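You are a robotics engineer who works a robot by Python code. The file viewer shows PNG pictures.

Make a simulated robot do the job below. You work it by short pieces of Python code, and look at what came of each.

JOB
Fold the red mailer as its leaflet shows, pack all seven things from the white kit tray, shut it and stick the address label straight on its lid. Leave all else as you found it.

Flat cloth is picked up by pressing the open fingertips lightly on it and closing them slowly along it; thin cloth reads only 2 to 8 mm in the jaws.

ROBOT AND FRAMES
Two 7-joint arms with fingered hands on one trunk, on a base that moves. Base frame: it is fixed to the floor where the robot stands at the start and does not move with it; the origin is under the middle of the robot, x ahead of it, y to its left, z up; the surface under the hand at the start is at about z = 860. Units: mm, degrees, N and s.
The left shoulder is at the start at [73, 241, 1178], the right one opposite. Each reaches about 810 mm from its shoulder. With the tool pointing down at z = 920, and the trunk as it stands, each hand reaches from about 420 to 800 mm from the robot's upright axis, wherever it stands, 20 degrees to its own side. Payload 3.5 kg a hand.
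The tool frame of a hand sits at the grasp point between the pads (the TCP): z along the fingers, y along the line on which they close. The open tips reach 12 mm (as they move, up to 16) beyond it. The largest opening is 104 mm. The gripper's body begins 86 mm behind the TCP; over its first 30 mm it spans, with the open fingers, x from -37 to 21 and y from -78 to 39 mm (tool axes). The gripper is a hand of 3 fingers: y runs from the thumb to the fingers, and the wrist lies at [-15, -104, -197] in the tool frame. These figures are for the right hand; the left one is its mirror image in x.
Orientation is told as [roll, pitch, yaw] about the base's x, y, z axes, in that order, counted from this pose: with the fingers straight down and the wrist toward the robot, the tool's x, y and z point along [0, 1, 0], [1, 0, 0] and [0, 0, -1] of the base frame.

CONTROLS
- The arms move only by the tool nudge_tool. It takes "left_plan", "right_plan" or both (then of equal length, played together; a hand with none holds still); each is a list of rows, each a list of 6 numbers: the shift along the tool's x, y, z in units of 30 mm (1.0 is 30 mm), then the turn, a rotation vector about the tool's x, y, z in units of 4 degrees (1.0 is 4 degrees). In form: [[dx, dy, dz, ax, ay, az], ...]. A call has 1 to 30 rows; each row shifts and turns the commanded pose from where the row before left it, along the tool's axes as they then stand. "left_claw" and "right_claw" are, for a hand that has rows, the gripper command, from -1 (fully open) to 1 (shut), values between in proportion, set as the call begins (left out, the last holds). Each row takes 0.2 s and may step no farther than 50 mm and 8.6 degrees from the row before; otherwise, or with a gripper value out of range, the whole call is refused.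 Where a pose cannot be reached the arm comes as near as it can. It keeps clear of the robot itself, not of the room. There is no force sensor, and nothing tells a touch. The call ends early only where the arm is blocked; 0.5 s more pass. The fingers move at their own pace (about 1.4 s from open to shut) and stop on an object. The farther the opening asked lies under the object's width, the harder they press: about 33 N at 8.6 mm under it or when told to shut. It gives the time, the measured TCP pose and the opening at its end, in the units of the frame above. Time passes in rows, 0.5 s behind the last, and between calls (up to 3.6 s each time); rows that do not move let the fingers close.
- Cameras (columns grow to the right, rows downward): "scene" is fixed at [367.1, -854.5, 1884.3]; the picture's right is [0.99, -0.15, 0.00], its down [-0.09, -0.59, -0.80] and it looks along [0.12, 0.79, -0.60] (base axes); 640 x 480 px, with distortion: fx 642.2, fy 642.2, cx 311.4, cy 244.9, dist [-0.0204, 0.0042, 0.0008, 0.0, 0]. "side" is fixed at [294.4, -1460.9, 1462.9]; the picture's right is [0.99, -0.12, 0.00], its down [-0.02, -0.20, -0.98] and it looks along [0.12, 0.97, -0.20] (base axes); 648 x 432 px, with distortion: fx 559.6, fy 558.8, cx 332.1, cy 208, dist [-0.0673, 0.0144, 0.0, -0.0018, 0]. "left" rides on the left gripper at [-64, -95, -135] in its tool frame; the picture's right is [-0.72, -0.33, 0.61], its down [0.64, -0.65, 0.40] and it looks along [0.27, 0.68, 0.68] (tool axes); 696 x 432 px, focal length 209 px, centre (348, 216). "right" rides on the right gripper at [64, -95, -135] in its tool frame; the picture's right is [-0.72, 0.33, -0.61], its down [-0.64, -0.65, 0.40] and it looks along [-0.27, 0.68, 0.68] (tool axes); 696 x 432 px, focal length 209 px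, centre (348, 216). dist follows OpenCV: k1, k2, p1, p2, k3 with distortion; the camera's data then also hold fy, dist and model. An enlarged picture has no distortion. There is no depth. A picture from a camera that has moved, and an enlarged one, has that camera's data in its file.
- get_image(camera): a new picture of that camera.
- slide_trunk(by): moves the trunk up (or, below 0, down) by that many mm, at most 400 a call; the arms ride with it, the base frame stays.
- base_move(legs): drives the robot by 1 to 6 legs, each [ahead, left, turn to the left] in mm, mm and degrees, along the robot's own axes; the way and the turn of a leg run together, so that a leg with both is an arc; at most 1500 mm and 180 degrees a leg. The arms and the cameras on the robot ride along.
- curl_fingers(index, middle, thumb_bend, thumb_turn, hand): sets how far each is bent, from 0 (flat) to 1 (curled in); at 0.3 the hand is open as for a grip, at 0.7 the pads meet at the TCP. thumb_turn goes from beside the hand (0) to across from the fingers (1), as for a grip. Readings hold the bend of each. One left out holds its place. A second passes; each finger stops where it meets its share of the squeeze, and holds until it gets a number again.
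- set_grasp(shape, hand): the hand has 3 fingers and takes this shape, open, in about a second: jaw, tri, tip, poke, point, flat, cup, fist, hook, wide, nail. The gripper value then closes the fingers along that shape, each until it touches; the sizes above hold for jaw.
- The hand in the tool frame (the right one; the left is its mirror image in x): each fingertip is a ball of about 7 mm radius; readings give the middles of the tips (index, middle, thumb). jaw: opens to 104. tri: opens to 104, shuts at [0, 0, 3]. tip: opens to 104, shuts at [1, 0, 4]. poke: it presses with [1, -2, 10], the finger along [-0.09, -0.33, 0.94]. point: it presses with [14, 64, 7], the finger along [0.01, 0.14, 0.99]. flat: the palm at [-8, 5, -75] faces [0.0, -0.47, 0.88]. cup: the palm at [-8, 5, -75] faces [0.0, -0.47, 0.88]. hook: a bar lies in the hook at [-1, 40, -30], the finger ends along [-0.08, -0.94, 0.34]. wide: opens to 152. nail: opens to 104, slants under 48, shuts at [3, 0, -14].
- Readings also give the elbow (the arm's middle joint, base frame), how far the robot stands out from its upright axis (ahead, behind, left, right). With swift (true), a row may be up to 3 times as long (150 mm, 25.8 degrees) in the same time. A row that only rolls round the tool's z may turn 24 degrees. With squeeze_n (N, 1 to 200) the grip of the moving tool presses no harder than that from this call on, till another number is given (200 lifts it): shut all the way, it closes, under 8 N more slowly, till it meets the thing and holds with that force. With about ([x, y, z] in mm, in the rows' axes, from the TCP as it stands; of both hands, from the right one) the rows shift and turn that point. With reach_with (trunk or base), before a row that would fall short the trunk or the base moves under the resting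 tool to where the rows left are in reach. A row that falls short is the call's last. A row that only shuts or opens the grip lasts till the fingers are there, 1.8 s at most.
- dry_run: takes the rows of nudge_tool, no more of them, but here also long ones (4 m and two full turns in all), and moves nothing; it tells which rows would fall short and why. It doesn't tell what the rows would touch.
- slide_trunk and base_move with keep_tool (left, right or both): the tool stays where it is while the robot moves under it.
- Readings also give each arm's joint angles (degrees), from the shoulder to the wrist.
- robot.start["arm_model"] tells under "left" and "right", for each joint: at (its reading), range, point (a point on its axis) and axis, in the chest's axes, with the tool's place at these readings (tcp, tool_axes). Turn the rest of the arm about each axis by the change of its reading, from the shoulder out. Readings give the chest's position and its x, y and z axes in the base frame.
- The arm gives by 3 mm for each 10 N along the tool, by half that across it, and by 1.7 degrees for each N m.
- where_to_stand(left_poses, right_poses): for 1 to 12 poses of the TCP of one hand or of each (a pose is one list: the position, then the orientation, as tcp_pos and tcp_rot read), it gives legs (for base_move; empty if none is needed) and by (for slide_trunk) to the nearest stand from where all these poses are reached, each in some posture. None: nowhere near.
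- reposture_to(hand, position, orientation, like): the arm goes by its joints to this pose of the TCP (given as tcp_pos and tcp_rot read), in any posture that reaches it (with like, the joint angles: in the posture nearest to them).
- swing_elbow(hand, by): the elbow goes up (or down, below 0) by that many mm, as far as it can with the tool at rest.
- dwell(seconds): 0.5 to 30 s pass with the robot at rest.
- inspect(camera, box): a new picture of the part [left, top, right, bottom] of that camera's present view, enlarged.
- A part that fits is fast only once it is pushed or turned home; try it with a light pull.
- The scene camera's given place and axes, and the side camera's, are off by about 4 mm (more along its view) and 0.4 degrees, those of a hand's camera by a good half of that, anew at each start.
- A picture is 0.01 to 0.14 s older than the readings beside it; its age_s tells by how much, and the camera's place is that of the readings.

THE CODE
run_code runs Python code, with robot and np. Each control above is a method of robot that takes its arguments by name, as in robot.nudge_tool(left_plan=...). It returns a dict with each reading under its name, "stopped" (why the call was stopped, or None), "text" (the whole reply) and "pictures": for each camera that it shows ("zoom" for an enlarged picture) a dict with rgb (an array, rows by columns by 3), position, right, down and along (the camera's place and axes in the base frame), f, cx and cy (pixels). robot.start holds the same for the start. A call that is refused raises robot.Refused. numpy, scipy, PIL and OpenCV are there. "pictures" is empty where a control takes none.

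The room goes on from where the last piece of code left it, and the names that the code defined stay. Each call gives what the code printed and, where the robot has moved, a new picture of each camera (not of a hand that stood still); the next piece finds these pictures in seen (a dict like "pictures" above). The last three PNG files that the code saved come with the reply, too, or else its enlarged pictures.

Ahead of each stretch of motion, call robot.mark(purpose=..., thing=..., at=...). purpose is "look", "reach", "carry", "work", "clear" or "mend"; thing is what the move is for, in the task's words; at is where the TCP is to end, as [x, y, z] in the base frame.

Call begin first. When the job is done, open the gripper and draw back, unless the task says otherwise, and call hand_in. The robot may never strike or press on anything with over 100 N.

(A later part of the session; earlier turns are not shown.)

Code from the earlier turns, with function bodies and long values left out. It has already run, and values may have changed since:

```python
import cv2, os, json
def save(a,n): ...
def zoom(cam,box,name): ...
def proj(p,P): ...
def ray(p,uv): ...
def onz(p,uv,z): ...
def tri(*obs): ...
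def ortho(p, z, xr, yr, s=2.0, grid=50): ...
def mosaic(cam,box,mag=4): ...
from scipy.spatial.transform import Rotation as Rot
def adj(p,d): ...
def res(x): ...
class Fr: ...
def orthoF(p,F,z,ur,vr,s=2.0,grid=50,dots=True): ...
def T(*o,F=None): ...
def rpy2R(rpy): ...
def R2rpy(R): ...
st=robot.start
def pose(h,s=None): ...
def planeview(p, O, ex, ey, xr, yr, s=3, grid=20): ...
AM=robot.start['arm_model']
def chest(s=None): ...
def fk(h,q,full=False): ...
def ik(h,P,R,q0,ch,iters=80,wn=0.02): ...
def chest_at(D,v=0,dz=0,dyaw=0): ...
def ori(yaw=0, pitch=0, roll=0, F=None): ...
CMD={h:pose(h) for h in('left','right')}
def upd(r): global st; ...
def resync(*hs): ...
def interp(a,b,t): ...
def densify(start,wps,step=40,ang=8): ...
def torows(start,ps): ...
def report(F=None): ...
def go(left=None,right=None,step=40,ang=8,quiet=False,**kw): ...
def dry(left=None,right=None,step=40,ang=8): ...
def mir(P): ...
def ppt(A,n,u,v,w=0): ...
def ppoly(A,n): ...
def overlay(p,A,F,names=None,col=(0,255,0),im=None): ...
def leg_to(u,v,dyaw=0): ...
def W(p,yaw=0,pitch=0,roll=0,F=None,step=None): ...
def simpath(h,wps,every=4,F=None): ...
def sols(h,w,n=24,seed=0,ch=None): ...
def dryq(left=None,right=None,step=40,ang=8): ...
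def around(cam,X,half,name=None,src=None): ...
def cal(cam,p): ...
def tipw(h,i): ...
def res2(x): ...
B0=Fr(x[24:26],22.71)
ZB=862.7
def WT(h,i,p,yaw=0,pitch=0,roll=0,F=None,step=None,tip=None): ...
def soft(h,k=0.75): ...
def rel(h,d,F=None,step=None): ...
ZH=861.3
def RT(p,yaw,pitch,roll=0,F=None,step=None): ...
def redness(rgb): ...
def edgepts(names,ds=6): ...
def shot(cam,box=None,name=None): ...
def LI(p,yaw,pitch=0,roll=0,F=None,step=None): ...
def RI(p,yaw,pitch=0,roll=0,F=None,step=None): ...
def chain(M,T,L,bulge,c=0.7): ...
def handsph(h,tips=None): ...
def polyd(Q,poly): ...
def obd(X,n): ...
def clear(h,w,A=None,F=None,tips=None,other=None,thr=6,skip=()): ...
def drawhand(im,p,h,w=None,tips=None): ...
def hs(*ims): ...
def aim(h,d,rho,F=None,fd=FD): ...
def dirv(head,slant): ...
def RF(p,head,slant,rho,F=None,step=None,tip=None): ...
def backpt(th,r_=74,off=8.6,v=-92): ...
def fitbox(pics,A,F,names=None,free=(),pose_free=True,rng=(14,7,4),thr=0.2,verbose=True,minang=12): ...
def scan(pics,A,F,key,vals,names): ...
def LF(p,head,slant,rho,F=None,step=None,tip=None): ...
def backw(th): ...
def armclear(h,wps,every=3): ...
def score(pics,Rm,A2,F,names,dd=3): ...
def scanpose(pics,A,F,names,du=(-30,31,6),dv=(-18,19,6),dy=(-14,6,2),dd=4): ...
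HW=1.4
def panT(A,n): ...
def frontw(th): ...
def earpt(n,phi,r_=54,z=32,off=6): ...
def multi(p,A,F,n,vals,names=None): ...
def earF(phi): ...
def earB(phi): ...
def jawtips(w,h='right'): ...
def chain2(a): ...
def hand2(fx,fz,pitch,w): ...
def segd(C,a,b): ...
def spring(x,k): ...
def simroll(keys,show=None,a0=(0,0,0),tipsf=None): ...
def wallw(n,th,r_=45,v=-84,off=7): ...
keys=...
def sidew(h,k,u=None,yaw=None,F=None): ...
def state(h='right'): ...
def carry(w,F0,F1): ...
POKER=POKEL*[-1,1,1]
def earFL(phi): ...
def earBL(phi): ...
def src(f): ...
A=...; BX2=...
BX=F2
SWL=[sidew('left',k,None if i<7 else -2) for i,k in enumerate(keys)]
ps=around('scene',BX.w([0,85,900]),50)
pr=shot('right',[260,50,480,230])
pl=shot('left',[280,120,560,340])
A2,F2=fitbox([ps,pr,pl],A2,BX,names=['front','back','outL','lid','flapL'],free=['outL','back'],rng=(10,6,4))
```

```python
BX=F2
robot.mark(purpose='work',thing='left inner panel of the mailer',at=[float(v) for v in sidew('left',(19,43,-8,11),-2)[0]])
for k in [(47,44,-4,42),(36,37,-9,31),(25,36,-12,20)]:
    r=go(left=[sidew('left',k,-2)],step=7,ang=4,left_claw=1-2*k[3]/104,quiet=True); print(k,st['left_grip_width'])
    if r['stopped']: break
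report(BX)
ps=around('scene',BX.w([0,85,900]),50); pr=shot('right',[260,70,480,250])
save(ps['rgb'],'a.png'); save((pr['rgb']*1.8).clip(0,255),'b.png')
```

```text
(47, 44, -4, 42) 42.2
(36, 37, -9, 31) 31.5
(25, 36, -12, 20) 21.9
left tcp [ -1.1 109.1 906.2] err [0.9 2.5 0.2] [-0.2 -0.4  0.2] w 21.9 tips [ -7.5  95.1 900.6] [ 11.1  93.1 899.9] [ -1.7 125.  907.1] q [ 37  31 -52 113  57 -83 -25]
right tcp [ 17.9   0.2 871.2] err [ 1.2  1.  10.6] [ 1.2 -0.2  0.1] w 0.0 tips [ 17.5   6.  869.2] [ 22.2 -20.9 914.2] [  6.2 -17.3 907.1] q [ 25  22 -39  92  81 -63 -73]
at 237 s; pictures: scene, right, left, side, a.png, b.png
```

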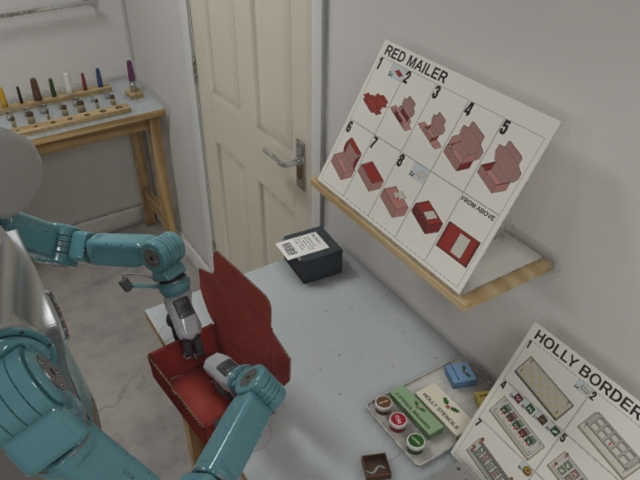

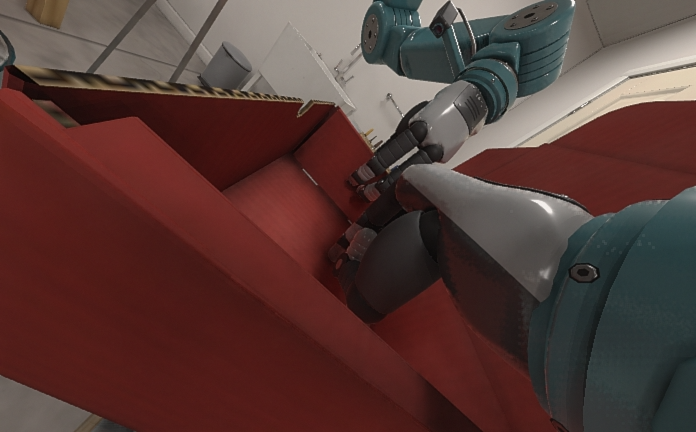

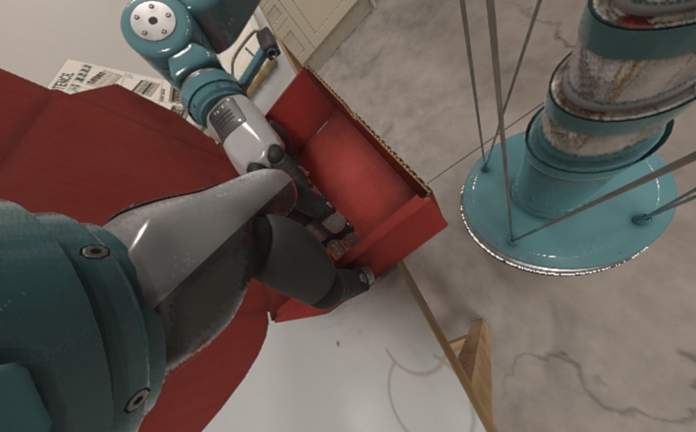

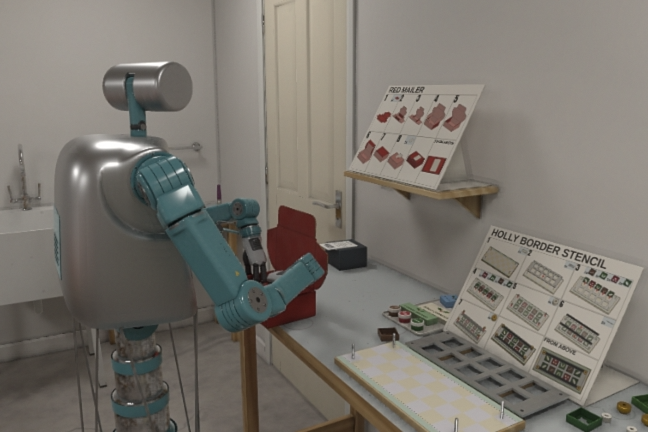

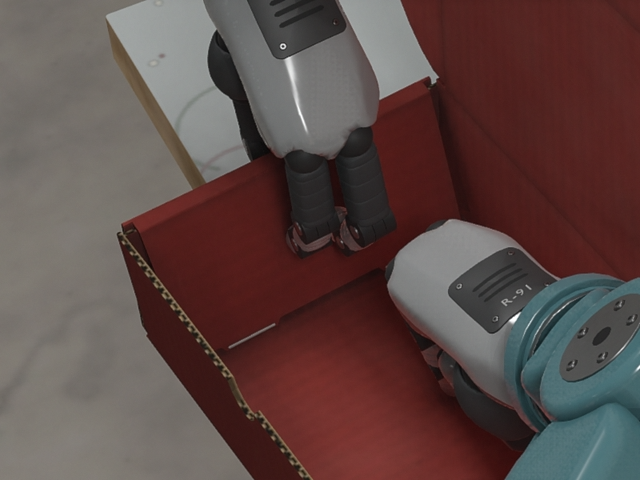

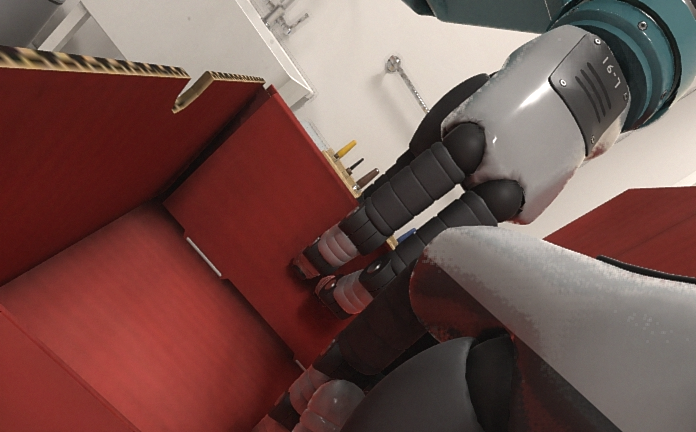

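```python
pl=shot('left',[260,100,540,340])
A2=dict(A,outL=90,stripL=90,inL=75,eFL=92,eBL=92)
A2,F2=fitbox([ps,pr,pl],A2,BX,names=['front','back','outL','lid','flapL'],free=['outL','back'],rng=(10,6,4))
BX=F2
r=go(left=[sidew('left',(20,39,-11,11),-2),sidew('left',(19,43,-8,11),-2)],step=2,ang=1.5,left_claw=1.0,quiet=True); print(st['left_grip_width'])
report(BX)
ps=around('scene',BX.w([0,85,900]),50); pr=shot('right',[260,70,480,250])
save(overlay(ps,dict(A2,inL=90),BX,names=['base','inL']),'a.png'); save((pr['rgb']*1.8).clip(0,255),'b.png')
```

```text
n [35, 42, 42] med 0.57 centre [-119.    -9.7] dyaw 5.91 {'outL': 88.0, 'back': 87.7}
7.8
left tcp [ -2.9 108.7 907.8] err [-0.9  0.1 -3.4] [-0.2 -0.1 -0. ] w 7.8 tips [ -8.9 100.  903.3] [  9.2  99.3 904.5] [ -3.  117.9 907.1] q [ 35  33 -49 114  60 -80 -27]
right tcp [ 17.9   1.8 872.2] err [ 1.1  2.4 11.6] [ 1.2 -0.   0.2] w 0.0 tips [ 14.9   0.1 868.2] [ 22.4 -19.2 915.2] [  6.4 -15.6 908.2] q [ 25  22 -39  92  80 -63 -73]
at 239 s; pictures: scene, left, side, a.png, b.png
```

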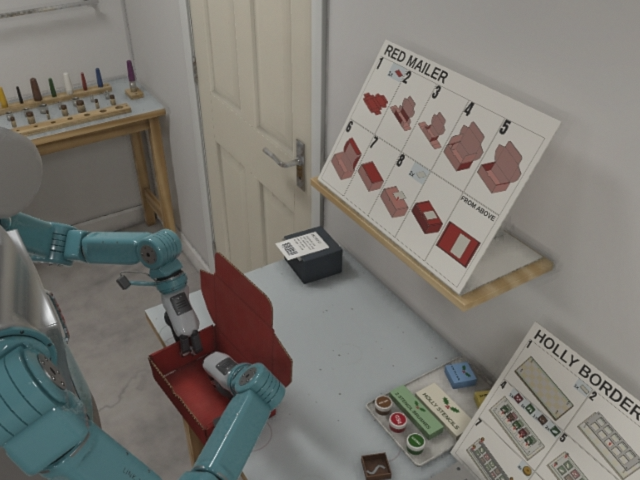

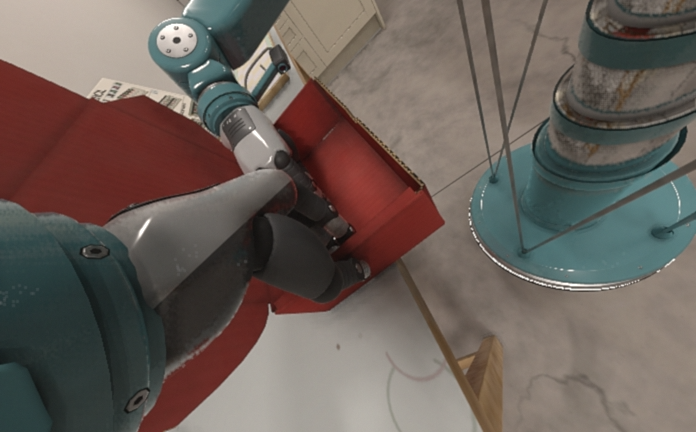

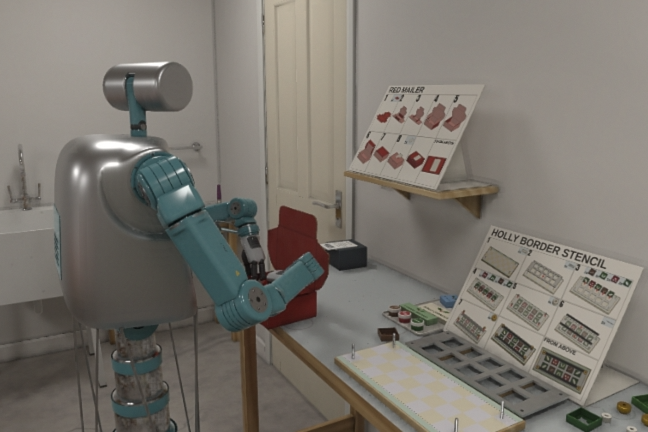

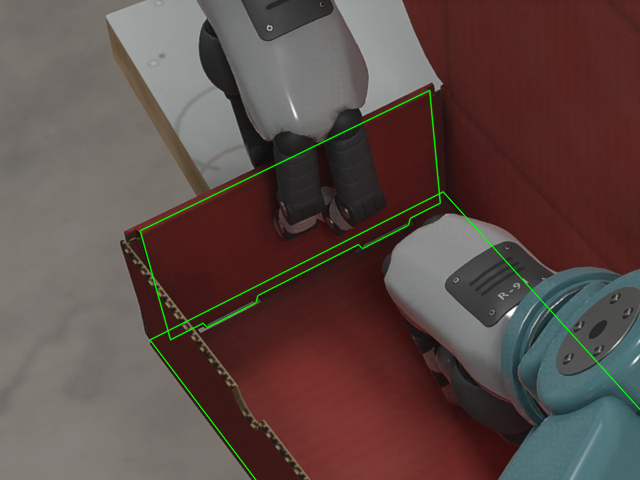

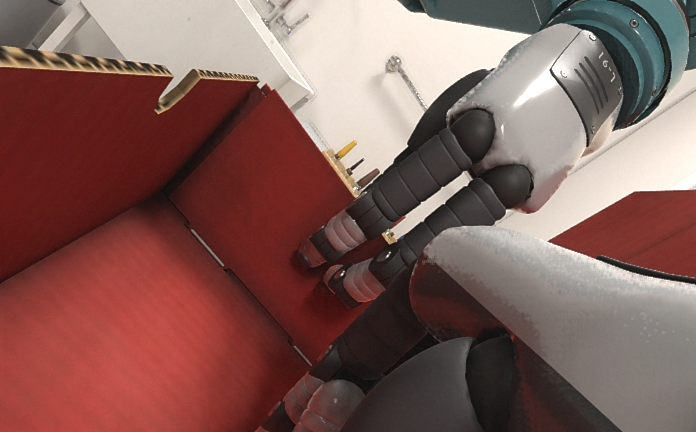

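```python
print({k:v for k,v in st.items() if 'right' not in k and 'left' not in k})
print(HW,ZH,ZB)
Af=dict(A,outL=90,stripL=90,inL=90,back=90,front=90,eFL=90,eBL=90,lid=90,flapL=90,flapR=90,tuck=90)
for n in ('front','back','outL','inL','stripL','lid','flapL','tuck'): print(n,ppoly(Af,n).round(1).tolist())
p1=shot('scene',[320,30,480,150],'a.png'); p2=shot('scene',[320,120,440,230],'b.png'); p3=shot('scene',[380,185,500,290],'c.png')
```

```text
0, 410.0], 'chest position': [-20.0, -74.7, 1279.4], 'chest axes': [[0.9166, 0.3928, -0.075], [-0.3939, 0.9191, -0.0004], [0.0688, 0.03, 0.9972]], 'pictures': {'scene': {'position': array([ 367.1, -854.5, 1884.3]), 'right': array([ 1. , -0.2,  0. ]), 'down': array([-0.1, -0.6, -0.8]), 'along': array([ 0.1,  0.8, -0.6]), 'f': 642.2, 'cx': 311.4, 'cy': 244.9, 'fy': 642.2, 'dist': array([-0.,  0.,  0.,  0.,  0.]), 'model': 'radial', 'age_s': 0.025, 'rgb': array([[[149, 146, 141],
        [148, 145, 139],
        [147, 145, 139],
        ...,
        [143, 139, 135],
        [143, 139, 135],
        [142, 138, 134]],

       [[148, 146, 141],
        [149, 146, 141],
        [149, 146, 141],
        ...,
        [142, 138, 133],
        [143, 139, 134],
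        [142, 139, 134]],

       [[148, 146, 142],
        [149, 146, 142],
        [147, 144, 140],
        ...,
        [143, 140, 134],
        [142, 138, 132],
        [143, 140, 134]],

       ...,

       [[ 74,  69,  65],
        [ 74,  71,  66],
        [ 72,  69,  65],
        ...,
        [176, 173, 164],
        [177, 173, 164],
        [177, 174, 165]],

       [[ 74,  70,  65],
        [ 73,  70,  65],
        [ 73,  70,  65],
        ...,
        [176, 172, 164],
        [176, 172, 163],
        [176, 173, 164]],

       [[ 73,  69,  64],
        [ 72,  69,  64],
        [ 74,  70,  66],
        ...,
        [175, 171, 162],
        [177, 173, 164],
        [176, 173, 163]]], shape=(480, 640, 3), dtype=uint8)}, 'right': {'position': array([ 368.8,  117.8, 1292.2]), 'right': array([ 0.3, -0.7,  0.6]), 'down': array([-0.7, -0.6, -0.4]), 'along': array([ 0.7, -0.3, -0.7]), 'f': 209.1, 'cx': 348.0, 'cy': 216.0, 'age_s': 0.046, 'rgb': array([[[ 95,  88,  83],
        [ 89,  82,  77],
        [ 84,  77,  71],
        ...,
        [142, 133, 125],
        [143, 134, 127],
        [142, 134, 128]],

       [[ 95,  89,  85],
        [ 92,  85,  80],
        [ 87,  80,  75],
        ...,
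        [143, 135, 128],
        [142, 134, 128],
        [143, 135, 128]],

       [[ 97,  91,  86],
        [100,  93,  88],
        [ 92,  85,  80],
        ...,
        [141, 133, 127],
        [142, 134, 127],
        [143, 134, 127]],

       ...,

       [[111,  50,  43],
        [114,  52,  46],
        [114,  51,  47],
        ...,
        [ 36,  52,  51],
        [ 37,  52,  52],
        [ 37,  52,  52]],

       [[113,  52,  46],
        [114,  52,  46],
        [114,  52,  47],
        ...,
        [ 37,  52,  51],
        [ 38,  53,  53],
        [ 36,  51,  51]],

       [[114,  53,  47],
        [115,  54,  47],
        [115,  54,  48],
        ...,
        [ 38,  53,  51],
        [ 37,  52,  51],
        [ 37,  52,  51]]], shape=(432, 696, 3), dtype=uint8)}, 'left': {'position': array([ 226. ,  320.1, 1257. ]), 'right': array([-0.3, -0.7, -0.6]), 'down': array([-0.7,  0.6, -0.4]), 'along': array([ 0.7,  0.3, -0.7]), 'f': 209.1, 'cx': 348.0, 'cy': 216.0, 'age_s': 0.018, 'rgb': array([[[169, 159, 149],
        [170, 159, 149],
        [169, 160, 149],
        ...,
        [157, 152, 143],
        [156, 152, 142],
        [155, 153, 142]],

       [[169, 160, 148],
        [170, 160, 150],
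        [169, 158, 149],
        ...,
        [156, 151, 144],
        [156, 152, 143],
        [155, 152, 142]],

       [[167, 158, 147],
        [169, 159, 149],
        [170, 159, 149],
        ...,
        [156, 151, 144],
        [156, 151, 144],
        [155, 150, 142]],

       ...,

       [[ 44,  63,  62],
        [ 45,  63,  63],
        [ 46,  64,  63],
        ...,
        [ 86, 112, 111],
        [ 86, 111, 111],
        [ 86, 112, 111]],

       [[ 45,  64,  63],
        [ 47,  65,  64],
        [ 46,  63,  63],
        ...,
        [ 86, 113, 112],
        [ 86, 113, 113],
        [ 87, 113, 113]],

       [[ 47,  66,  65],
        [ 46,  64,  63],
        [ 47,  64,  64],
        ...,
        [ 86, 114, 113],
        [ 85, 112, 113],
        [ 86, 113, 113]]], shape=(432, 696, 3), dtype=uint8)}, 'side': {'position': array([  294.4, -1460.9,  1462.9]), 'right': array([ 1. , -0.1,  0. ]), 'down': array([-0. , -0.2, -1. ]), 'along': array([ 0.1,  1. , -0.2]), 'f': 559.6, 'cx': 332.1, 'cy': 208.0, 'fy': 558.8, 'dist': array([-0.1,  0. ,  0. , -0. ,  0. ]), 'model': 'radial', 'age_s': 0.037, 'rgb': array([[[152, 147, 139],
        [153, 147, 140],
        [152, 147, 139],
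        ...,
        [154, 148, 141],
        [152, 146, 140],
        [154, 148, 142]],

       [[152, 147, 139],
        [153, 147, 140],
        [153, 147, 141],
        ...,
        [152, 146, 138],
        [153, 148, 140],
        [153, 148, 141]],

       [[153, 147, 139],
        [153, 147, 140],
        [153, 146, 139],
        ...,
        [153, 147, 139],
        [154, 148, 140],
        [155, 149, 141]],

       ...,

       [[101,  94,  86],
        [100,  94,  86],
        [101,  94,  87],
        ...,
        [122, 122, 120],
        [122, 123, 120],
        [122, 123, 120]],

       [[101,  94,  88],
        [102,  96,  89],
        [103,  97,  90],
        ...,
        [128, 129, 126],
        [126, 127, 124],
        [123, 124, 122]],

       [[102,  96,  90],
        [102,  96,  90],
        [103,  96,  90],
        ...,
        [134, 137, 133],
        [132, 133, 130],
        [129, 130, 128]]], shape=(432, 648, 3), dtype=uint8)}}, 'arm_model': {'left': {'at': [7.56, 72.51, 52.8, 139.22, 91.04, -109.12, 36.8], 'range': [[-66.0, 170.0], [-23.0, 147.0], [-147.0, 147.0], [2.0, 144.0], [-164.0, 164.0], [-115.0, 115.0], [-172.0, 172.0]], 'point': [[20.0, 173.5, 0.0], [20.0, 240.5, 0.0], [23.6, 326.8, -27.0], [46.3, 535.1, -65.9], [84.3, 507.8, 15.1], [140.4, 400.6, 160.8], [179.6, 400.6, 122.3]], 'axis': [[0.0, -1.0, 0.0], [0.9913, 0.0, 0.1315], [-0.0395, -0.9538, 0.2979], [0.8654, -0.1817, -0.4669], [-0.2963, 0.5658, -0.7694], [-0.4197, -0.8008, -0.4273], [-0.7135, 0.0002, 0.7006]], 'slides': [False, False, False, False, False, False, False], 'tcp': [272.9, 385.5, -18.8], 'tool_axes': [[0.0001, 1.0, -0.0002], [0.989, 0.0, 0.1482], [0.1482, -0.0002, -0.989]]}, 'right': {'at': [106.11, -0.32, -63.78, 94.54, 59.54, -115.16, 80.92], 'range': [[-66.0, 170.0], [-23.0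, 147.0], [-147.0, 147.0], [2.0, 144.0], [-164.0, 164.0], [-115.0, 115.0], [-172.0, 172.0]], 'point': [[20.0, -173.5, 0.0], [20.0, -240.5, 0.0], [106.9, -240.0, 25.1], [306.1, -213.1, 95.8], [315.2, -131.2, 140.4], [276.8, 38.0, 216.0], [316.1, 38.0, 177.5]], 'axis': [[0.0, -1.0, 0.0], [0.2775, 0.0, -0.9607], [0.9607, 0.0056, 0.2775], [-0.2465, -0.4417, 0.8626], [-0.203, 0.8939, 0.3997], [0.6918, -0.158, 0.7046], [0.7135, -0.0003, -0.7007]], 'slides': [False, False, False, False, False, False, False], 'tcp': [409.3, 53.0, 36.4], 'tool_axes': [[0.0003, 1.0, -0.0001], [0.989, -0.0003, 0.1482], [0.1482, -0.0002, -0.989]]}}, 'taken': ''}
1.4 861.3 862.7
front [[-75.9, -113.0, 862.7], [-75.9, -113.0, 931.7], [-75.9, 113.0, 931.7], [-75.9, 113.0, 862.7]]
back [[75.9, -113.0, 862.7], [75.9, -113.0, 931.7], [75.9, 113.0, 931.7], [75.9, 113.0, 862.7]]
outL [[-75.5, 116.9, 862.7], [-75.5, 116.9, 931.7], [75.5, 116.9, 931.7], [75.5, 116.9, 862.7]]
inL [[-71.0, 107.1, 931.7], [-68.3, 107.1, 864.2], [-52.5, 107.1, 864.2], [-51.0, 107.1, 860.7], [-27.0, 107.1, 860.7], [-25.5, 107.1, 864.2], [25.5, 107.1, 864.2], [27.0, 107.1, 860.7], [51.0, 107.1, 860.7], [52.5, 107.1, 864.2], [68.3, 107.1, 864.2], [71.0, 107.1, 931.7]]
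stripL [[-71.3, 115.5, 933.1], [-71.3, 108.5, 933.1], [71.3, 108.5, 933.1], [71.3, 115.5, 933.1]]
lid [[74.5, -105.0, 933.1], [-70.5, -105.0, 933.1], [-70.5, 105.0, 933.1], [74.5, 105.0, 933.1]]
flapL [[71.5, 105.4, 931.7], [69.5, 105.4, 920.7], [61.5, 105.4, 908.2], [45.5, 105.4, 892.2], [28.0, 105.4, 880.7], [10.0, 105.4, 871.2], [-42.3, 105.4, 871.2], [-63.5, 105.4, 931.7]]
tuck [[-71.9, -100.0, 931.7], [-71.9, -100.0, 890.2], [-71.9, -93.0, 874.2], [-71.9, -78.0, 868.2], [-71.9, 78.0, 868.2], [-71.9, 93.0, 874.2], [-71.9, 100.0, 890.2], [-71.9, 100.0, 931.7]]
at 239 s; pictures: a.png, b.png, c.png
```

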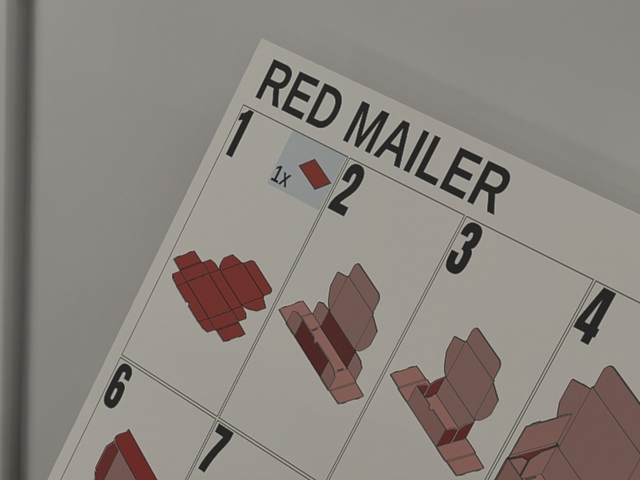

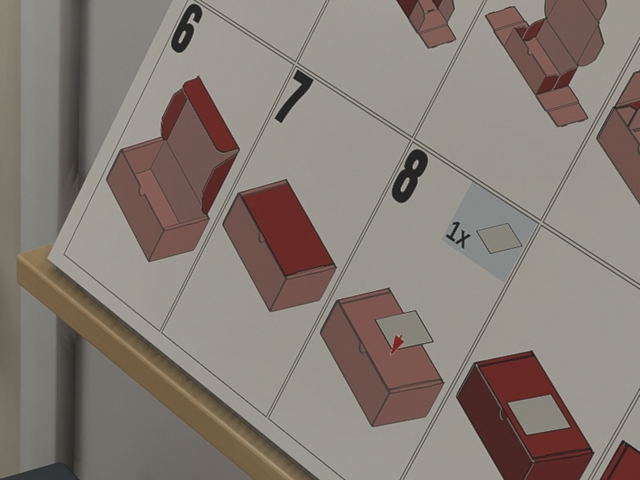

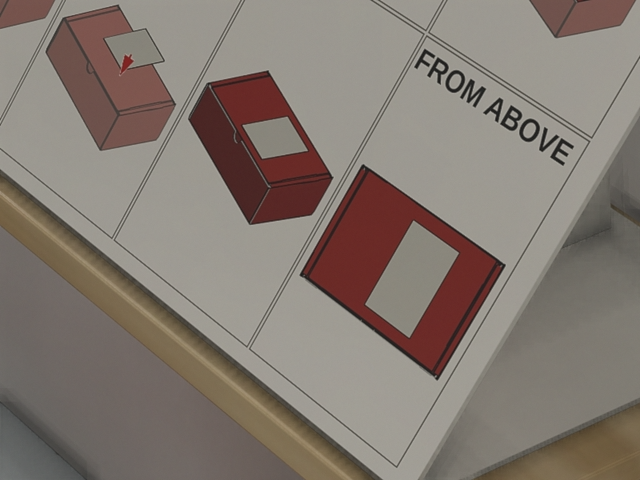

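```python
p3=shot('scene',[428,215,492,268],'c.png')
print({k:v for k,v in st.items() if 'right' not in k and 'left' not in k and k not in('pictures','arm_model')}.keys())
print(st.get('robot stands out'), [ (k,v) for k,v in st.items() if 'stand' in k or 'robot' in k or 'trunk' in k])
pt=shot('scene',[360,350,500,470],'a.png')
save(orthoF(pt,B0,881,(110,400),(-390,-180),s=3,grid=20,dots=False),'b.png')
```

```text
dict_keys(['stopped', 'text', 't', 'robot x, y, heading', 'stands out', 'chest position', 'chest axes', 'taken'])
None [('trunk travel left (down, up)', [-375.0, 379.0]), ('robot x, y, heading', [-43.5, -88.2, 23.2]), ('stands out', [451.0, 240.0, 460.0, 410.0])]
at 239 s; pictures: c.png, a.png, b.png
```

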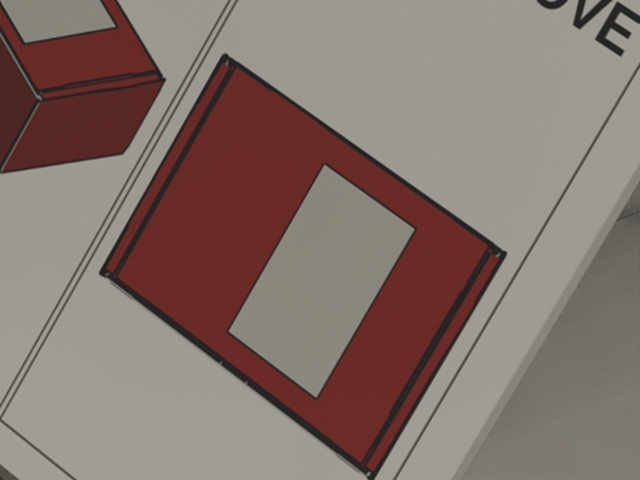

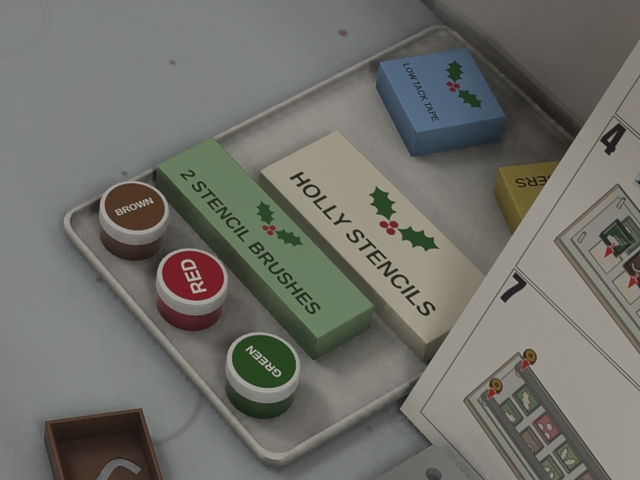

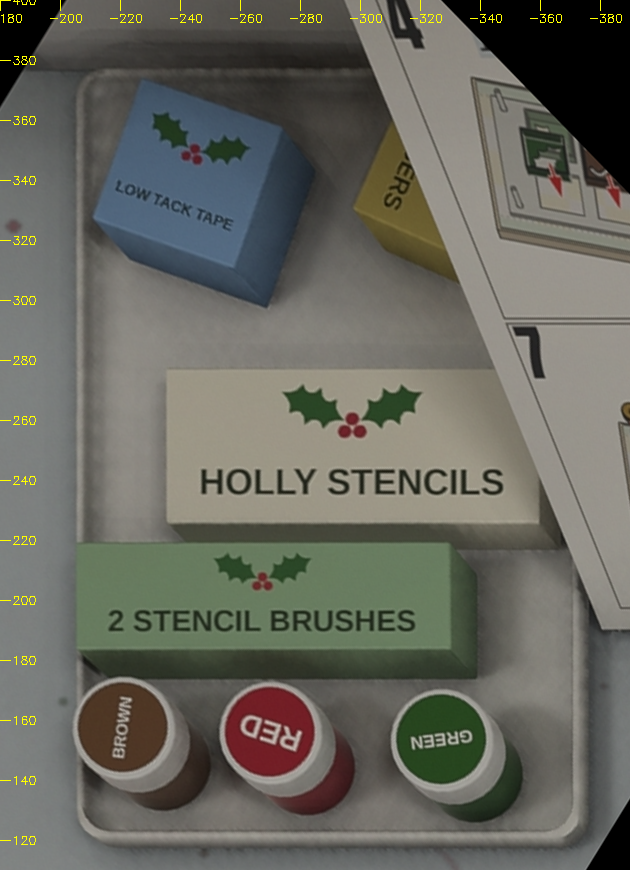

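```python
srcq=np.float32([[224,54],[507,253],[371,479],[99,273]]); dst=np.float32([[-118.3,77.3],[118.3,77.3],[118.3,-77.3],[-118.3,-77.3]])
Hh=cv2.getPerspectiveTransform(srcq,dst)
lab=cv2.perspectiveTransform(np.float32([[[324,164],[415,229],[317,399],[228,331]]]),Hh)[0]; print(lab,lab.mean(0))
S=np.array([[3,0,400],[0,-3,270],[0,0,1.]]); save(cv2.warpPerspective(p3['rgb'],S@Hh,(800,540)),'a.png')
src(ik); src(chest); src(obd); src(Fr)
print(B0.l([*st['robot x, y, heading'][:2],0]),B0.l(st['chest position']))
```

```text
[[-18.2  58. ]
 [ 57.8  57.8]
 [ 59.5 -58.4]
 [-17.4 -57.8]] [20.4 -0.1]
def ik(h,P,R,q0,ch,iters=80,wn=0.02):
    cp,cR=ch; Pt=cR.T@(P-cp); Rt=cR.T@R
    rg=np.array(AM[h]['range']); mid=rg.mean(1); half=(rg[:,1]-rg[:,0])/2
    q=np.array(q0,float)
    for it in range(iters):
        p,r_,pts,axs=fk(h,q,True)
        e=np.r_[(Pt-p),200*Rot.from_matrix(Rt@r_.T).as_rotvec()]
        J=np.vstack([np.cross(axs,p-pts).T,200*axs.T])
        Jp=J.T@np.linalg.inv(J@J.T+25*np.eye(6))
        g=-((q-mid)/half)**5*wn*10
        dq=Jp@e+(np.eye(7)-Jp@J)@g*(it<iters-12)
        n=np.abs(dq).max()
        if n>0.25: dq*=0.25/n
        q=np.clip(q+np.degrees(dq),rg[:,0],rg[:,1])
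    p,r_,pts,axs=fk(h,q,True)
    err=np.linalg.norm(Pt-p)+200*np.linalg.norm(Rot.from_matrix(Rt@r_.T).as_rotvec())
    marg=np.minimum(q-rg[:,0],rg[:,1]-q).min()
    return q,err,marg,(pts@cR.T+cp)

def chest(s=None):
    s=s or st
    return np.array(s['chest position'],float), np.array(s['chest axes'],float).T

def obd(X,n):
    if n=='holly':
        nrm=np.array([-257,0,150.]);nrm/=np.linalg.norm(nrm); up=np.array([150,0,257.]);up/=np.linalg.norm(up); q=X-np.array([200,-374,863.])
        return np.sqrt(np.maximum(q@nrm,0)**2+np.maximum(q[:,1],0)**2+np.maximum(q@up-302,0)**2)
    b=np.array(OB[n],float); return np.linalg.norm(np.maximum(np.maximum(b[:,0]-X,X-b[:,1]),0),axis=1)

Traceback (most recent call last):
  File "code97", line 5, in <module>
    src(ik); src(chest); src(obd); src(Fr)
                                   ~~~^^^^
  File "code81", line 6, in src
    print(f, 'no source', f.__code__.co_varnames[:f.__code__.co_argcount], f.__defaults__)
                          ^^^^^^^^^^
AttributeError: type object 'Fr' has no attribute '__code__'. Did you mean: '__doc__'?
at 239 s; pictures: a.png
```

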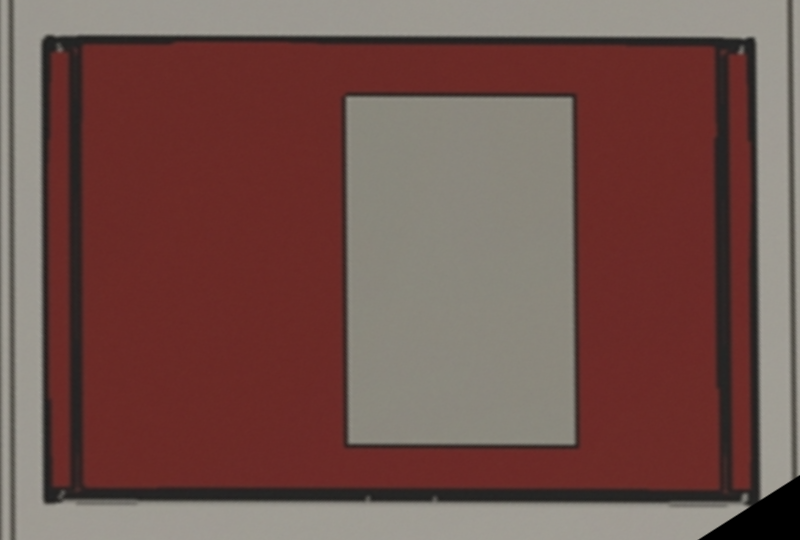

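```python
print(B0.l([*st['robot x, y, heading'][:2],0]),B0.l(st['chest position']))
def chest_at(u,v,dz,dyaw=0):
    x,y,hd=st['robot x, y, heading']; cp,cR=chest()
    Rz=Rot.from_euler('z',B0.yaw+dyaw-hd,degrees=True).as_matrix(); t=B0.w([u,v,0])
    return Rz@(cp-[x,y,0])+[t[0],t[1],dz],Rz@cR
def best(h,w,ch,q0=None,n=6):
    rg=np.array(AM[h]['range']); q0=np.array(st[h+'_joint angles']) if q0 is None else q0
    q,e,m,pts=ik(h,w[0],w[1],q0,ch,60,0.01); return q,e,m,pts
qn=np.array([30,25,-30,90,40,-60,0.])
tests={'brown55':W([154.5,-224.3,874],55),'brush0':W([200,-219,874],0),'green':W([152,-329,874],0),'sten':W([253,-296,873],0),'tape-19':W([340,-245,874],-19),'tape71':W([340,-245,874],71),'daub-23':W([341,-329,874],-23),'daub-23p15':W([341,-329,874],-23,15)}
for bu,bv in ((0,20),):
    for yaw in (0,45,90):
        for du,dv in((-40,60),(30,0),(-40,-60)): tests['box %d %d y%d'%(du,dv,yaw)]=W([bu+du,bv+dv,874],yaw)
for (u,v,dz) in((-380,0,-100),(-380,-60,-100),(-380,-60,-50),(-350,-60,-60),(-400,-100,-130)):
    ch=chest_at(u,v,dz); print('---',u,v,dz)
    for k,w in tests.items():
        q,e,m,pts=best('right',w,ch,qn); print('  %-18s e%4.0f m%3.0f'%(k,e,m),np.round(q).astype(int),B0.l(pts[3]).round())
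```

```text
[-492.3    1.1    0. ] [-465.4    4.4 1279.4]
--- -380 0 -100
  brown55            e   0 m 44 [ 48  40 -37  87  72 -71 -29] [-149. -419. 1020.]
  brush0             e   0 m 34 [ 45  27 -33  93  25 -81  31] [-137. -362.  984.]
  green              e   0 m 39 [ 33  45 -23 102  37 -76  26] [-204. -443.  997.]
  sten               e   0 m 44 [ 51  28 -29  74  31 -71  16] [-118. -369. 1010.]
  tape-19            e   0 m 22 [ 74   5 -31  24  12 -57  32] [ -42. -247. 1096.]
  tape71             e 105 m 14 [ 78  13 -37  16  70 -78 -80] [ -41. -288. 1117.]
  daub-23            e   4 m 16 [ 76  10 -28  18  14 -54  27] [ -41. -279. 1107.]
  daub-23p15         e   0 m 38 [ 57  15 -23  51  -2 -55  38] [ -83. -306. 1021.]
  box -40 60 y0      e   0 m  7 [  16  -16  -57  112  -31 -108   42] [-258. -129.  905.]
  box 30 0 y0        e   0 m  8 [  29   -4  -50  113  -12 -107   46] [-190. -196.  914.]
  box -40 -60 y0     e   0 m  7 [   8   -4  -44  133  -27 -108   28] [-295. -194.  881.]
  box -40 60 y45     e   0 m 24 [ 43   8 -67 119  22 -91  36] [-135. -254.  949.]
  box 30 0 y45       e   0 m 29 [ 45  18 -58 115  32 -83  25] [-128. -305.  965.]
  box -40 -60 y45    e   0 m  9 [ 36  30 -55 135  31 -87  29] [-177. -367.  953.]
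  box -40 60 y90     e   0 m 36 [ 54  13 -67 108  61 -74 -11] [ -99. -282.  991.]
  box 30 0 y90       e   0 m 42 [ 56  20 -60  99  71 -73 -26] [ -97. -317. 1006.]
  box -40 -60 y90    e   0 m 24 [ 47  34 -57 120  70 -75 -21] [-144. -386.  994.]
--- -380 -60 -100
  brown55            e   0 m 44 [ 50  34 -41  89  66 -71 -21] [-132. -452. 1012.]
  brush0             e   0 m 31 [ 47  20 -37  91  19 -84  35] [-122. -385.  980.]
  green              e   0 m 34 [ 36  39 -29 105  31 -81  32] [-184. -475.  984.]
  sten               e   0 m 41 [ 52  23 -32  76  26 -74  23] [-108. -401. 1004.]
  tape-19            e   1 m  8 [ 80  -5 -32  10   8 -52  37] [ -37. -258. 1125.]
  tape71             e  87 m  8 [ 80   6 -38  10  72 -71 -80] [ -35. -310. 1127.]
  daub-23            e   0 m 15 [ 76   4 -29  17   9 -55  34] [ -38. -307. 1109.]
  daub-23p15         e   0 m 33 [ 57  10 -27  52  -6 -58  44] [ -79. -338. 1019.]
  box -40 60 y0      e   0 m  2 [  27  -21  -64   99  -24 -109   56] [-219. -165.  931.]
  box 30 0 y0        e   0 m  8 [  36  -10  -58  101  -10 -107   55] [-167. -222.  936.]
  box -40 -60 y0     e   0 m  8 [  10  -11  -50  124  -32 -107   33] [-285. -216.  890.]
  box -40 60 y45     e   0 m 21 [ 47  -2 -71 108  20 -89  39] [-123. -262.  963.]
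  box 30 0 y45       e   0 m 31 [ 49   8 -63 106  29 -83  29] [-111. -314.  972.]
  box -40 -60 y45    e   0 m 16 [ 40  19 -62 128  25 -90  33] [-152. -370.  947.]
  box -40 60 y90     e   0 m 26 [ 57   3 -70  98  58 -71  -8] [ -87. -288. 1001.]
  box 30 0 y90       e   0 m 33 [ 58  10 -64  91  68 -72 -23] [ -82. -327. 1011.]
  box -40 -60 y90    e   0 m 29 [ 50  24 -62 115  64 -75 -15] [-118. -395.  989.]
--- -380 -60 -50
  brown55            e   0 m 49 [ 45  32 -41  85  64 -66 -26] [-143. -441. 1041.]
  brush0             e   0 m 38 [ 41  18 -36  87  15 -77  33] [-139. -374. 1009.]
  green              e   0 m 40 [ 30  35 -26 101  25 -75  29] [-200. -459. 1009.]
  sten               e   0 m 44 [ 48  21 -31  70  23 -67  21] [-118. -390. 1036.]
  tape-19            e  13 m  8 [ 75  -5 -32  10   6 -47  40] [ -43. -258. 1151.]
  tape71             e 103 m  7 [ 76   5 -38   9  73 -68 -82] [ -39. -306. 1155.]
  daub-23            e  11 m  7 [ 75   3 -30   9   8 -46  35] [ -40. -296. 1152.]
  daub-23p15         e   0 m 31 [ 56   8 -26  42 -11 -49  48] [ -80. -325. 1064.]
  box -40 60 y0      e   0 m  5 [  23  -18  -65   94  -25 -101   59] [-233. -179.  967.]
  box 30 0 y0        e   0 m 15 [ 30  -8 -58  97 -14 -98  55] [-190. -229.  970.]
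  box -40 -60 y0     e   0 m 16 [  8  -6 -51 119 -29 -99  40] [-297. -244.  932.]
  box -40 60 y45     e   0 m 21 [ 37  -2 -69 104  12 -83  32] [-162. -263.  981.]
  box 30 0 y45       e   0 m 30 [ 41   7 -61 102  23 -77  24] [-142. -310.  993.]
  box -40 -60 y45    e   0 m 21 [ 28  17 -58 123  18 -84  24] [-200. -364.  964.]
  box -40 60 y90     e   0 m 26 [ 50   3 -70  93  54 -68 -15] [-111. -286. 1022.]
  box 30 0 y90       e   0 m 32 [ 52   9 -64  87  64 -68 -29] [-100. -321. 1036.]
  box -40 -60 y90    e   0 m 33 [ 43  23 -62 111  60 -72 -21] [-143. -391. 1012.]
--- -350 -60 -60
  brown55            e   0 m 47 [ 42  36 -40  95  63 -68 -21] [-131. -460. 1029.]
  brush0             e   0 m 33 [ 38  21 -36  96  15 -82  36] [-124. -388.  991.]
  green              e   0 m 35 [ 26  39 -25 109  26 -77  32] [-189. -476. 1001.]
  sten               e   0 m 43 [ 43  24 -31  82  23 -72  25] [-108. -409. 1015.]
  tape-19            e   0 m 27 [ 63   4 -34  41   7 -64  43] [ -33. -301. 1081.]
  tape71             e  73 m 14 [ 74   8 -38  16  72 -72 -78] [ -13. -323. 1135.]
  daub-23            e   0 m 34 [ 61  11 -29  42   8 -64  38] [ -38. -339. 1077.]
  daub-23p15         e   0 m 35 [ 48  12 -25  60  -9 -59  46] [ -77. -346. 1022.]
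  box -40 60 y0      e   0 m  3 [  15  -20  -65   99  -33 -103   54] [-240. -169.  951.]
  box 30 0 y0        e   0 m 13 [  24  -10  -58  103  -20 -102   52] [-188. -220.  949.]
  box -40 -60 y0     e   0 m 15 [   1   -8  -53  124  -36 -100   36] [-303. -231.  922.]
  box -40 60 y45     e   0 m 21 [ 34  -2 -71 109   9 -88  34] [-145. -259.  963.]
  box 30 0 y45       e   0 m 31 [ 39   8 -63 109  20 -82  27] [-120. -313.  977.]
  box -40 -60 y45    e   0 m 15 [ 26  17 -60 129  15 -88  26] [-181. -364.  949.]
  box -40 60 y90     e   0 m 27 [ 48   4 -72 100  51 -71  -9] [ -86. -290. 1007.]
  box 30 0 y90       e   0 m 34 [ 51  11 -65  95  61 -70 -22] [ -76. -332. 1020.]
  box -40 -60 y90    e   0 m 26 [ 42  24 -63 118  57 -73 -16] [-119. -398.  999.]
--- -400 -100 -130
  brown55            e   0 m 42 [ 57  28 -45  85  65 -73 -18] [-121. -463.  999.]
  brush0             e   0 m 29 [ 55  15 -41  85  20 -86  38] [-111. -396.  975.]
  green              e   0 m 29 [ 45  34 -34 103  30 -86  35] [-166. -492.  967.]
  sten               e   0 m 39 [ 59  18 -35  70  25 -76  25] [-102. -413.  997.]
  tape-19            e  25 m 14 [ 80  -7 -32  16   6 -59  41] [ -59. -287. 1097.]
  tape71             e 111 m  5 [ 84   1 -39   7  69 -72 -76] [ -52. -327. 1115.]
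  daub-23            e  17 m 14 [ 80   0 -30  16   8 -58  37] [ -55. -325. 1097.]
  daub-23p15         e   0 m 28 [ 66   5 -31  42  -6 -59  48] [ -77. -349. 1025.]
  box -40 60 y0      e   0 m  0 [  51  -23  -73   87    4 -112   76] [-152. -196.  971.]
  box 30 0 y0        e   0 m  8 [  51  -13  -64   91    4 -107   66] [-134. -245.  961.]
  box -40 -60 y0     e   0 m  2 [  22  -16  -53  115  -27 -113   39] [-250. -233.  883.]
  box -40 60 y45     e   0 m 15 [ 59  -8 -74  98  28 -86  45] [-108. -270.  983.]
  box 30 0 y45       e   0 m 25 [ 59   2 -66  97  34 -81  33] [-101. -321.  981.]
  box -40 -60 y45    e   0 m 23 [ 51  12 -66 121  31 -91  39] [-125. -377.  952.]
  box -40 60 y90     e   0 m 19 [ 65  -4 -72  87  64 -69  -8] [ -88. -290. 1009.]
  box 30 0 y90       e   0 m 26 [ 66   3 -65  81  71 -71 -23] [ -82. -327. 1013.]
  box -40 -60 y90    e   0 m 36 [ 58  16 -65 108  67 -75 -12] [-106. -398.  984.]
at 239 s; pictures: none, as the robot has not moved
```

```python
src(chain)
for w in (104,80,58,50,42,36,10):
    X,r_,nm=handsph('right',jawtips(w)); o=[]
    for f in('idx','mid','thb'):
        m=np.array([n.startswith(f) for n in nm]); y=X[m,1]*( -1 if f=='thb' else 1)+r_[m]; i=np.argmax(y); o.append('%s %.0f@z%.0f'%(f,y[i],X[m,2][i]))
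    print(w,o)
pw=shot('scene',[425,350,500,406],'a.png')
ps2=shot('side',[395,280,485,340],'b.png')
for p,n in((pw,'a.png'),(ps2,'b.png')):
    im=np.ascontiguousarray(p['rgb']).astype(np.uint8).copy()
    def ln(a,b,c): cv2.line(im,tuple(np.round(proj(p,B0.w(a))).astype(int).tolist()),tuple(np.round(proj(p,B0.w(b))).astype(int).tolist()),c,1)
    ln([392,-100,860],[392,-380,860],(0,255,0))
    q=[(324.5,-213.4),(372,-230.3),(356.3,-276.3),(308,-260)]
    for i in range(4): ln([*q[i],883],[*q[(i+1)%4],883],(255,255,0)); ln([*q[i],883],[*q[i],864],(255,255,0))
    save(im,n)
```

```text
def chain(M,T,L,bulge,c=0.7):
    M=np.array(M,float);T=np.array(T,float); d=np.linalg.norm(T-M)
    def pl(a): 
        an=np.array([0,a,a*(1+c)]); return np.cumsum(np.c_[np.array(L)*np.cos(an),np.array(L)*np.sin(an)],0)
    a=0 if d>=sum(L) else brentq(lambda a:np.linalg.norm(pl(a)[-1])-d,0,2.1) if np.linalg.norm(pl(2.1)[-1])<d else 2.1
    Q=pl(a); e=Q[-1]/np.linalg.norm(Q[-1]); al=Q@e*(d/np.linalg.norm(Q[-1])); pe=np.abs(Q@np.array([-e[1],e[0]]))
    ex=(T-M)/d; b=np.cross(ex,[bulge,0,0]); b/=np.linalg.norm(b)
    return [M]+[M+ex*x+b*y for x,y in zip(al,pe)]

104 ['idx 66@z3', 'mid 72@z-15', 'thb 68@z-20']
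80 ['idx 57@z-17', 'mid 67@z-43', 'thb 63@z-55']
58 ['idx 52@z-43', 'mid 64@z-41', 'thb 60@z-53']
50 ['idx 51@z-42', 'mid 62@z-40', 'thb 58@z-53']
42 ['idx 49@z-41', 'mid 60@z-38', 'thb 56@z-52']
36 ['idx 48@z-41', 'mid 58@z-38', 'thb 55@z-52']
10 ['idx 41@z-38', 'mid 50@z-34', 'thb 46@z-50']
at 239 s; pictures: a.png, b.png
```

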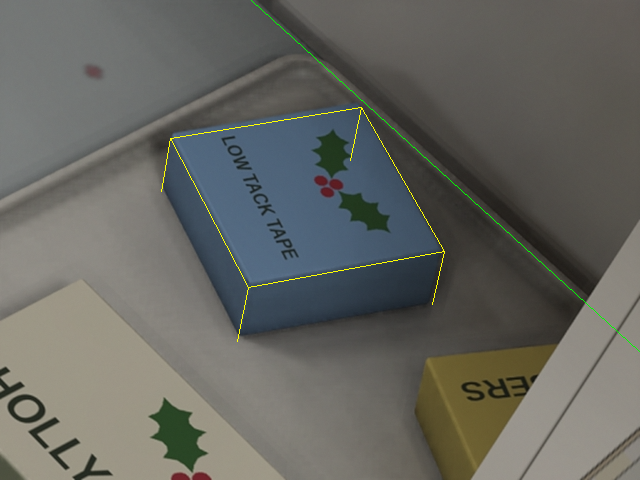

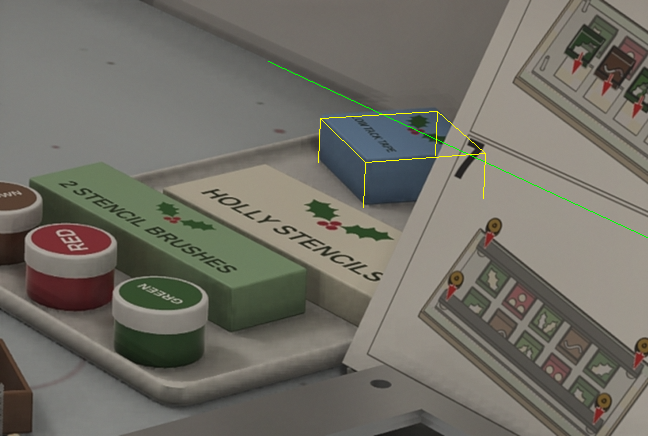

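```python
A.update(outL=90,stripL=90,inL=90,eFL=90,eBL=90,back=86.5,front=87)
BP=Fr(B0.w([30,50,0]),B0.yaw)
ch=chest_at(-350,10,0)
tests={'brown55':(W([154.5,-224.3,875],55),42),'red70':(W([153.2,-273,875],70),44),'green75':(W([152.5,-328.7,875],75),44),'brush0':(W([200.7,-220,873],0),42),'sten':(W([253,-296,872],0),58),'tape':(W([336,-252,876],-19,6),58),'daub':(W([339,-329,876],-23,6),55),
 'P1':(W([38,38,874],78,0,0,BP),42),'P2':(W([0,38,874],78,0,0,BP),42),'P3':(W([-40,38,874],80,0,0,BP),42),'Pb':(W([-45,38,893],90,0,0,BP),42),'Pt':(W([24,-30,875],80,6,0,BP),58),'Pd':(W([-30,-30,875],80,6,0,BP),55),'Ps':(W([4,-30,890],90,0,0,BP),58)}
for k,(w,o) in tests.items():
    q,e,m,pts=best('right',w,ch,qn); print('%-8s e%4.0f m%3.0f'%(k,e,m),np.round(q).astype(int),B0.l(pts[3]).round(),clear('right',w,A,BP,tips=jawtips(o),thr=12,skip=('items','tray','table','base')))
Lw=carry(CMD['left'],BX,BP)
q,e,m,pts=best('left',Lw,ch); print('L',e,m,q.round(),B0.l(pts[3]),B0.l(Lw[0]))
leg=leg_to(-350,10); print(leg)
```

```text
brown55  e   0 m 53 [ 35  39 -35  85  69 -62 -38] [-159. -406. 1080.] 
red70    e   0 m 45 [ 40  41 -35  72  83 -70 -64] [-145. -413. 1098.] 
green75  e   0 m 39 [ 44  42 -34  60  89 -76 -79] [-137. -419. 1113.] 
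brush0   e   0 m 47 [ 30  25 -29  90  17 -68  28] [-160. -344. 1038.] 
sten     e   0 m 50 [ 39  27 -25  71  27 -59  14] [-128. -355. 1066.] 
tape     e   0 m 33 [ 53  10 -27  43   1 -51  40] [ -61. -265. 1100.] wall/idx0:8 wall/idx1:7 wall/idx2:7 wall/mid0:3 wall/mid1:3 wall/mid2:7
daub     e   0 m 35 [ 56  14 -23  37   3 -47  35] [ -56. -289. 1114.] holly/mid0:6 holly/mid1:6 holly/mid2:9 wall/idx0:5 wall/idx1:5 wall/idx2:5 wall/mid0:3 wall/mid1:3 wall/mid2:7
P1       e   0 m 32 [ 45   9 -61  84  52 -63 -21] [ -98. -247. 1056.] back/mid0:9 back/mid1:9 back/mid2:10 inL/mid0:11 inL/mid1:11 lid/flange:11 lid/mid0:12 lid/palm:11 lid/wrist:8 tuck/wrist:9
P2       e   0 m 34 [ 40  11 -62  94  46 -65 -16] [-116. -258. 1042.] inL/mid0:11 inL/mid1:11
P3       e   0 m 35 [ 36  12 -64 101  43 -67 -13] [-133. -267. 1030.] inL/mid0:11 inL/mid1:11
Pb       e   0 m 36 [ 42  13 -66 101  53 -69 -21] [-112. -269. 1047.] inL/mid0:8 inL/mid1:8 stripL/mid0:9 stripL/mid1:9
Pt       e   0 m 44 [ 36  21 -53  96  59 -61 -32] [-137. -315. 1041.] 
Pd       e   0 m 36 [ 29  25 -54 108  52 -62 -25] [-168. -332. 1028.] 
Ps       e   0 m 44 [ 43  21 -59  98  63 -68 -33] [-111. -312. 1059.] 
L 2.63592274089434e-13 34.045361475935024 [ 43.  43. -55. 110.  73. -74. -38.] [-142.5  443.4 1104.6] [ 28.  158.6 911.2]
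[142.37399300997595, 8.33456777183111, -0.48999999999999844]
at 239 s; pictures: none, as the robot has not moved
```

```python
x,y,hd=st['robot x, y, heading']
Fnow=Fr(np.array([x,y,0.]),hd); Ftar=Fr(B0.w([-350,10,0]),B0.yaw)
back=lambda w: carry(w,Ftar,Fnow)
L0=CMD['left']
Lup=(Lw[0]+[0,0,8],Lw[1])
Rpre=W([140,-232,965],55)
Rp=[rel('right',[0,0,30],step=15),W([-105,-25,975],92,14,-5,step=30),W([-100,-120,990],80,6,0,step=40),back(W([95,-225,985],60))+(40,),back(Rpre)+(30,)]
Lp=[L0,L0,L0,L0,rel('left',[0,0,8],step=4),back(Lup)+(10,)]
pr_=densify(CMD['right'],Rp); pl_=densify(CMD['left'],Lp); n=max(len(pr_),len(pl_)); pl_+=[pl_[-1]]*(n-len(pl_)); pr_+=[pr_[-1]]*(n-len(pr_))
for a,b in zip(pr_,pl_):
    Rr=b[1]@L0[1].T; Fb=Fr(b[0]+Rr@(BX.c-L0[0])*[1,1,0]*1.0,BX.yaw+np.degrees(np.arctan2(Rr[1,0],Rr[0,0]))); Fb=Fr(np.r_[Fb.c[:2],0],Fb.yaw)
    print(B0.l(a[0]).round(),B0.l(Fb.c).round(),clear('right',a,A,Fb,tips=POKER,other=(b,jawtips(8,'left')),thr=12))
print(dryq(left=Lp,right=Rp))
```

```text
[-102.   -8.  876.] [-119.  -10.    0.] base/idx2:3 table/idx2:6
[-102.   -8.  891.] [-119.  -10.    0.] 
[-103.  -14.  919.] [-119.  -10.    0.] 
[-104.  -19.  947.] [-119.  -10.    0.] 
[-105.  -25.  975.] [-119.  -10.    0.] 
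[-103.  -57.  980.] [-119.  -10.    0.] 
[-102.  -88.  985.] [-118.   -1.    0.] 
[-100. -120.  990.] [-117.    8.    0.] 
[ -86. -148.  989.] [-116.   17.    0.] 
[ -73. -175.  988.] [-115.   26.    0.] 
[ -59. -203.  986.] [-114.   35.    0.] 
[ -45. -230.  985.] [-113.   44.    0.] 
[ -23. -233.  975.] [-113.   44.    0.] 
[  -0. -237.  965.] [-113.   44.    0.] 
every row is in reach
True
at 239 s; pictures: scene, side
```

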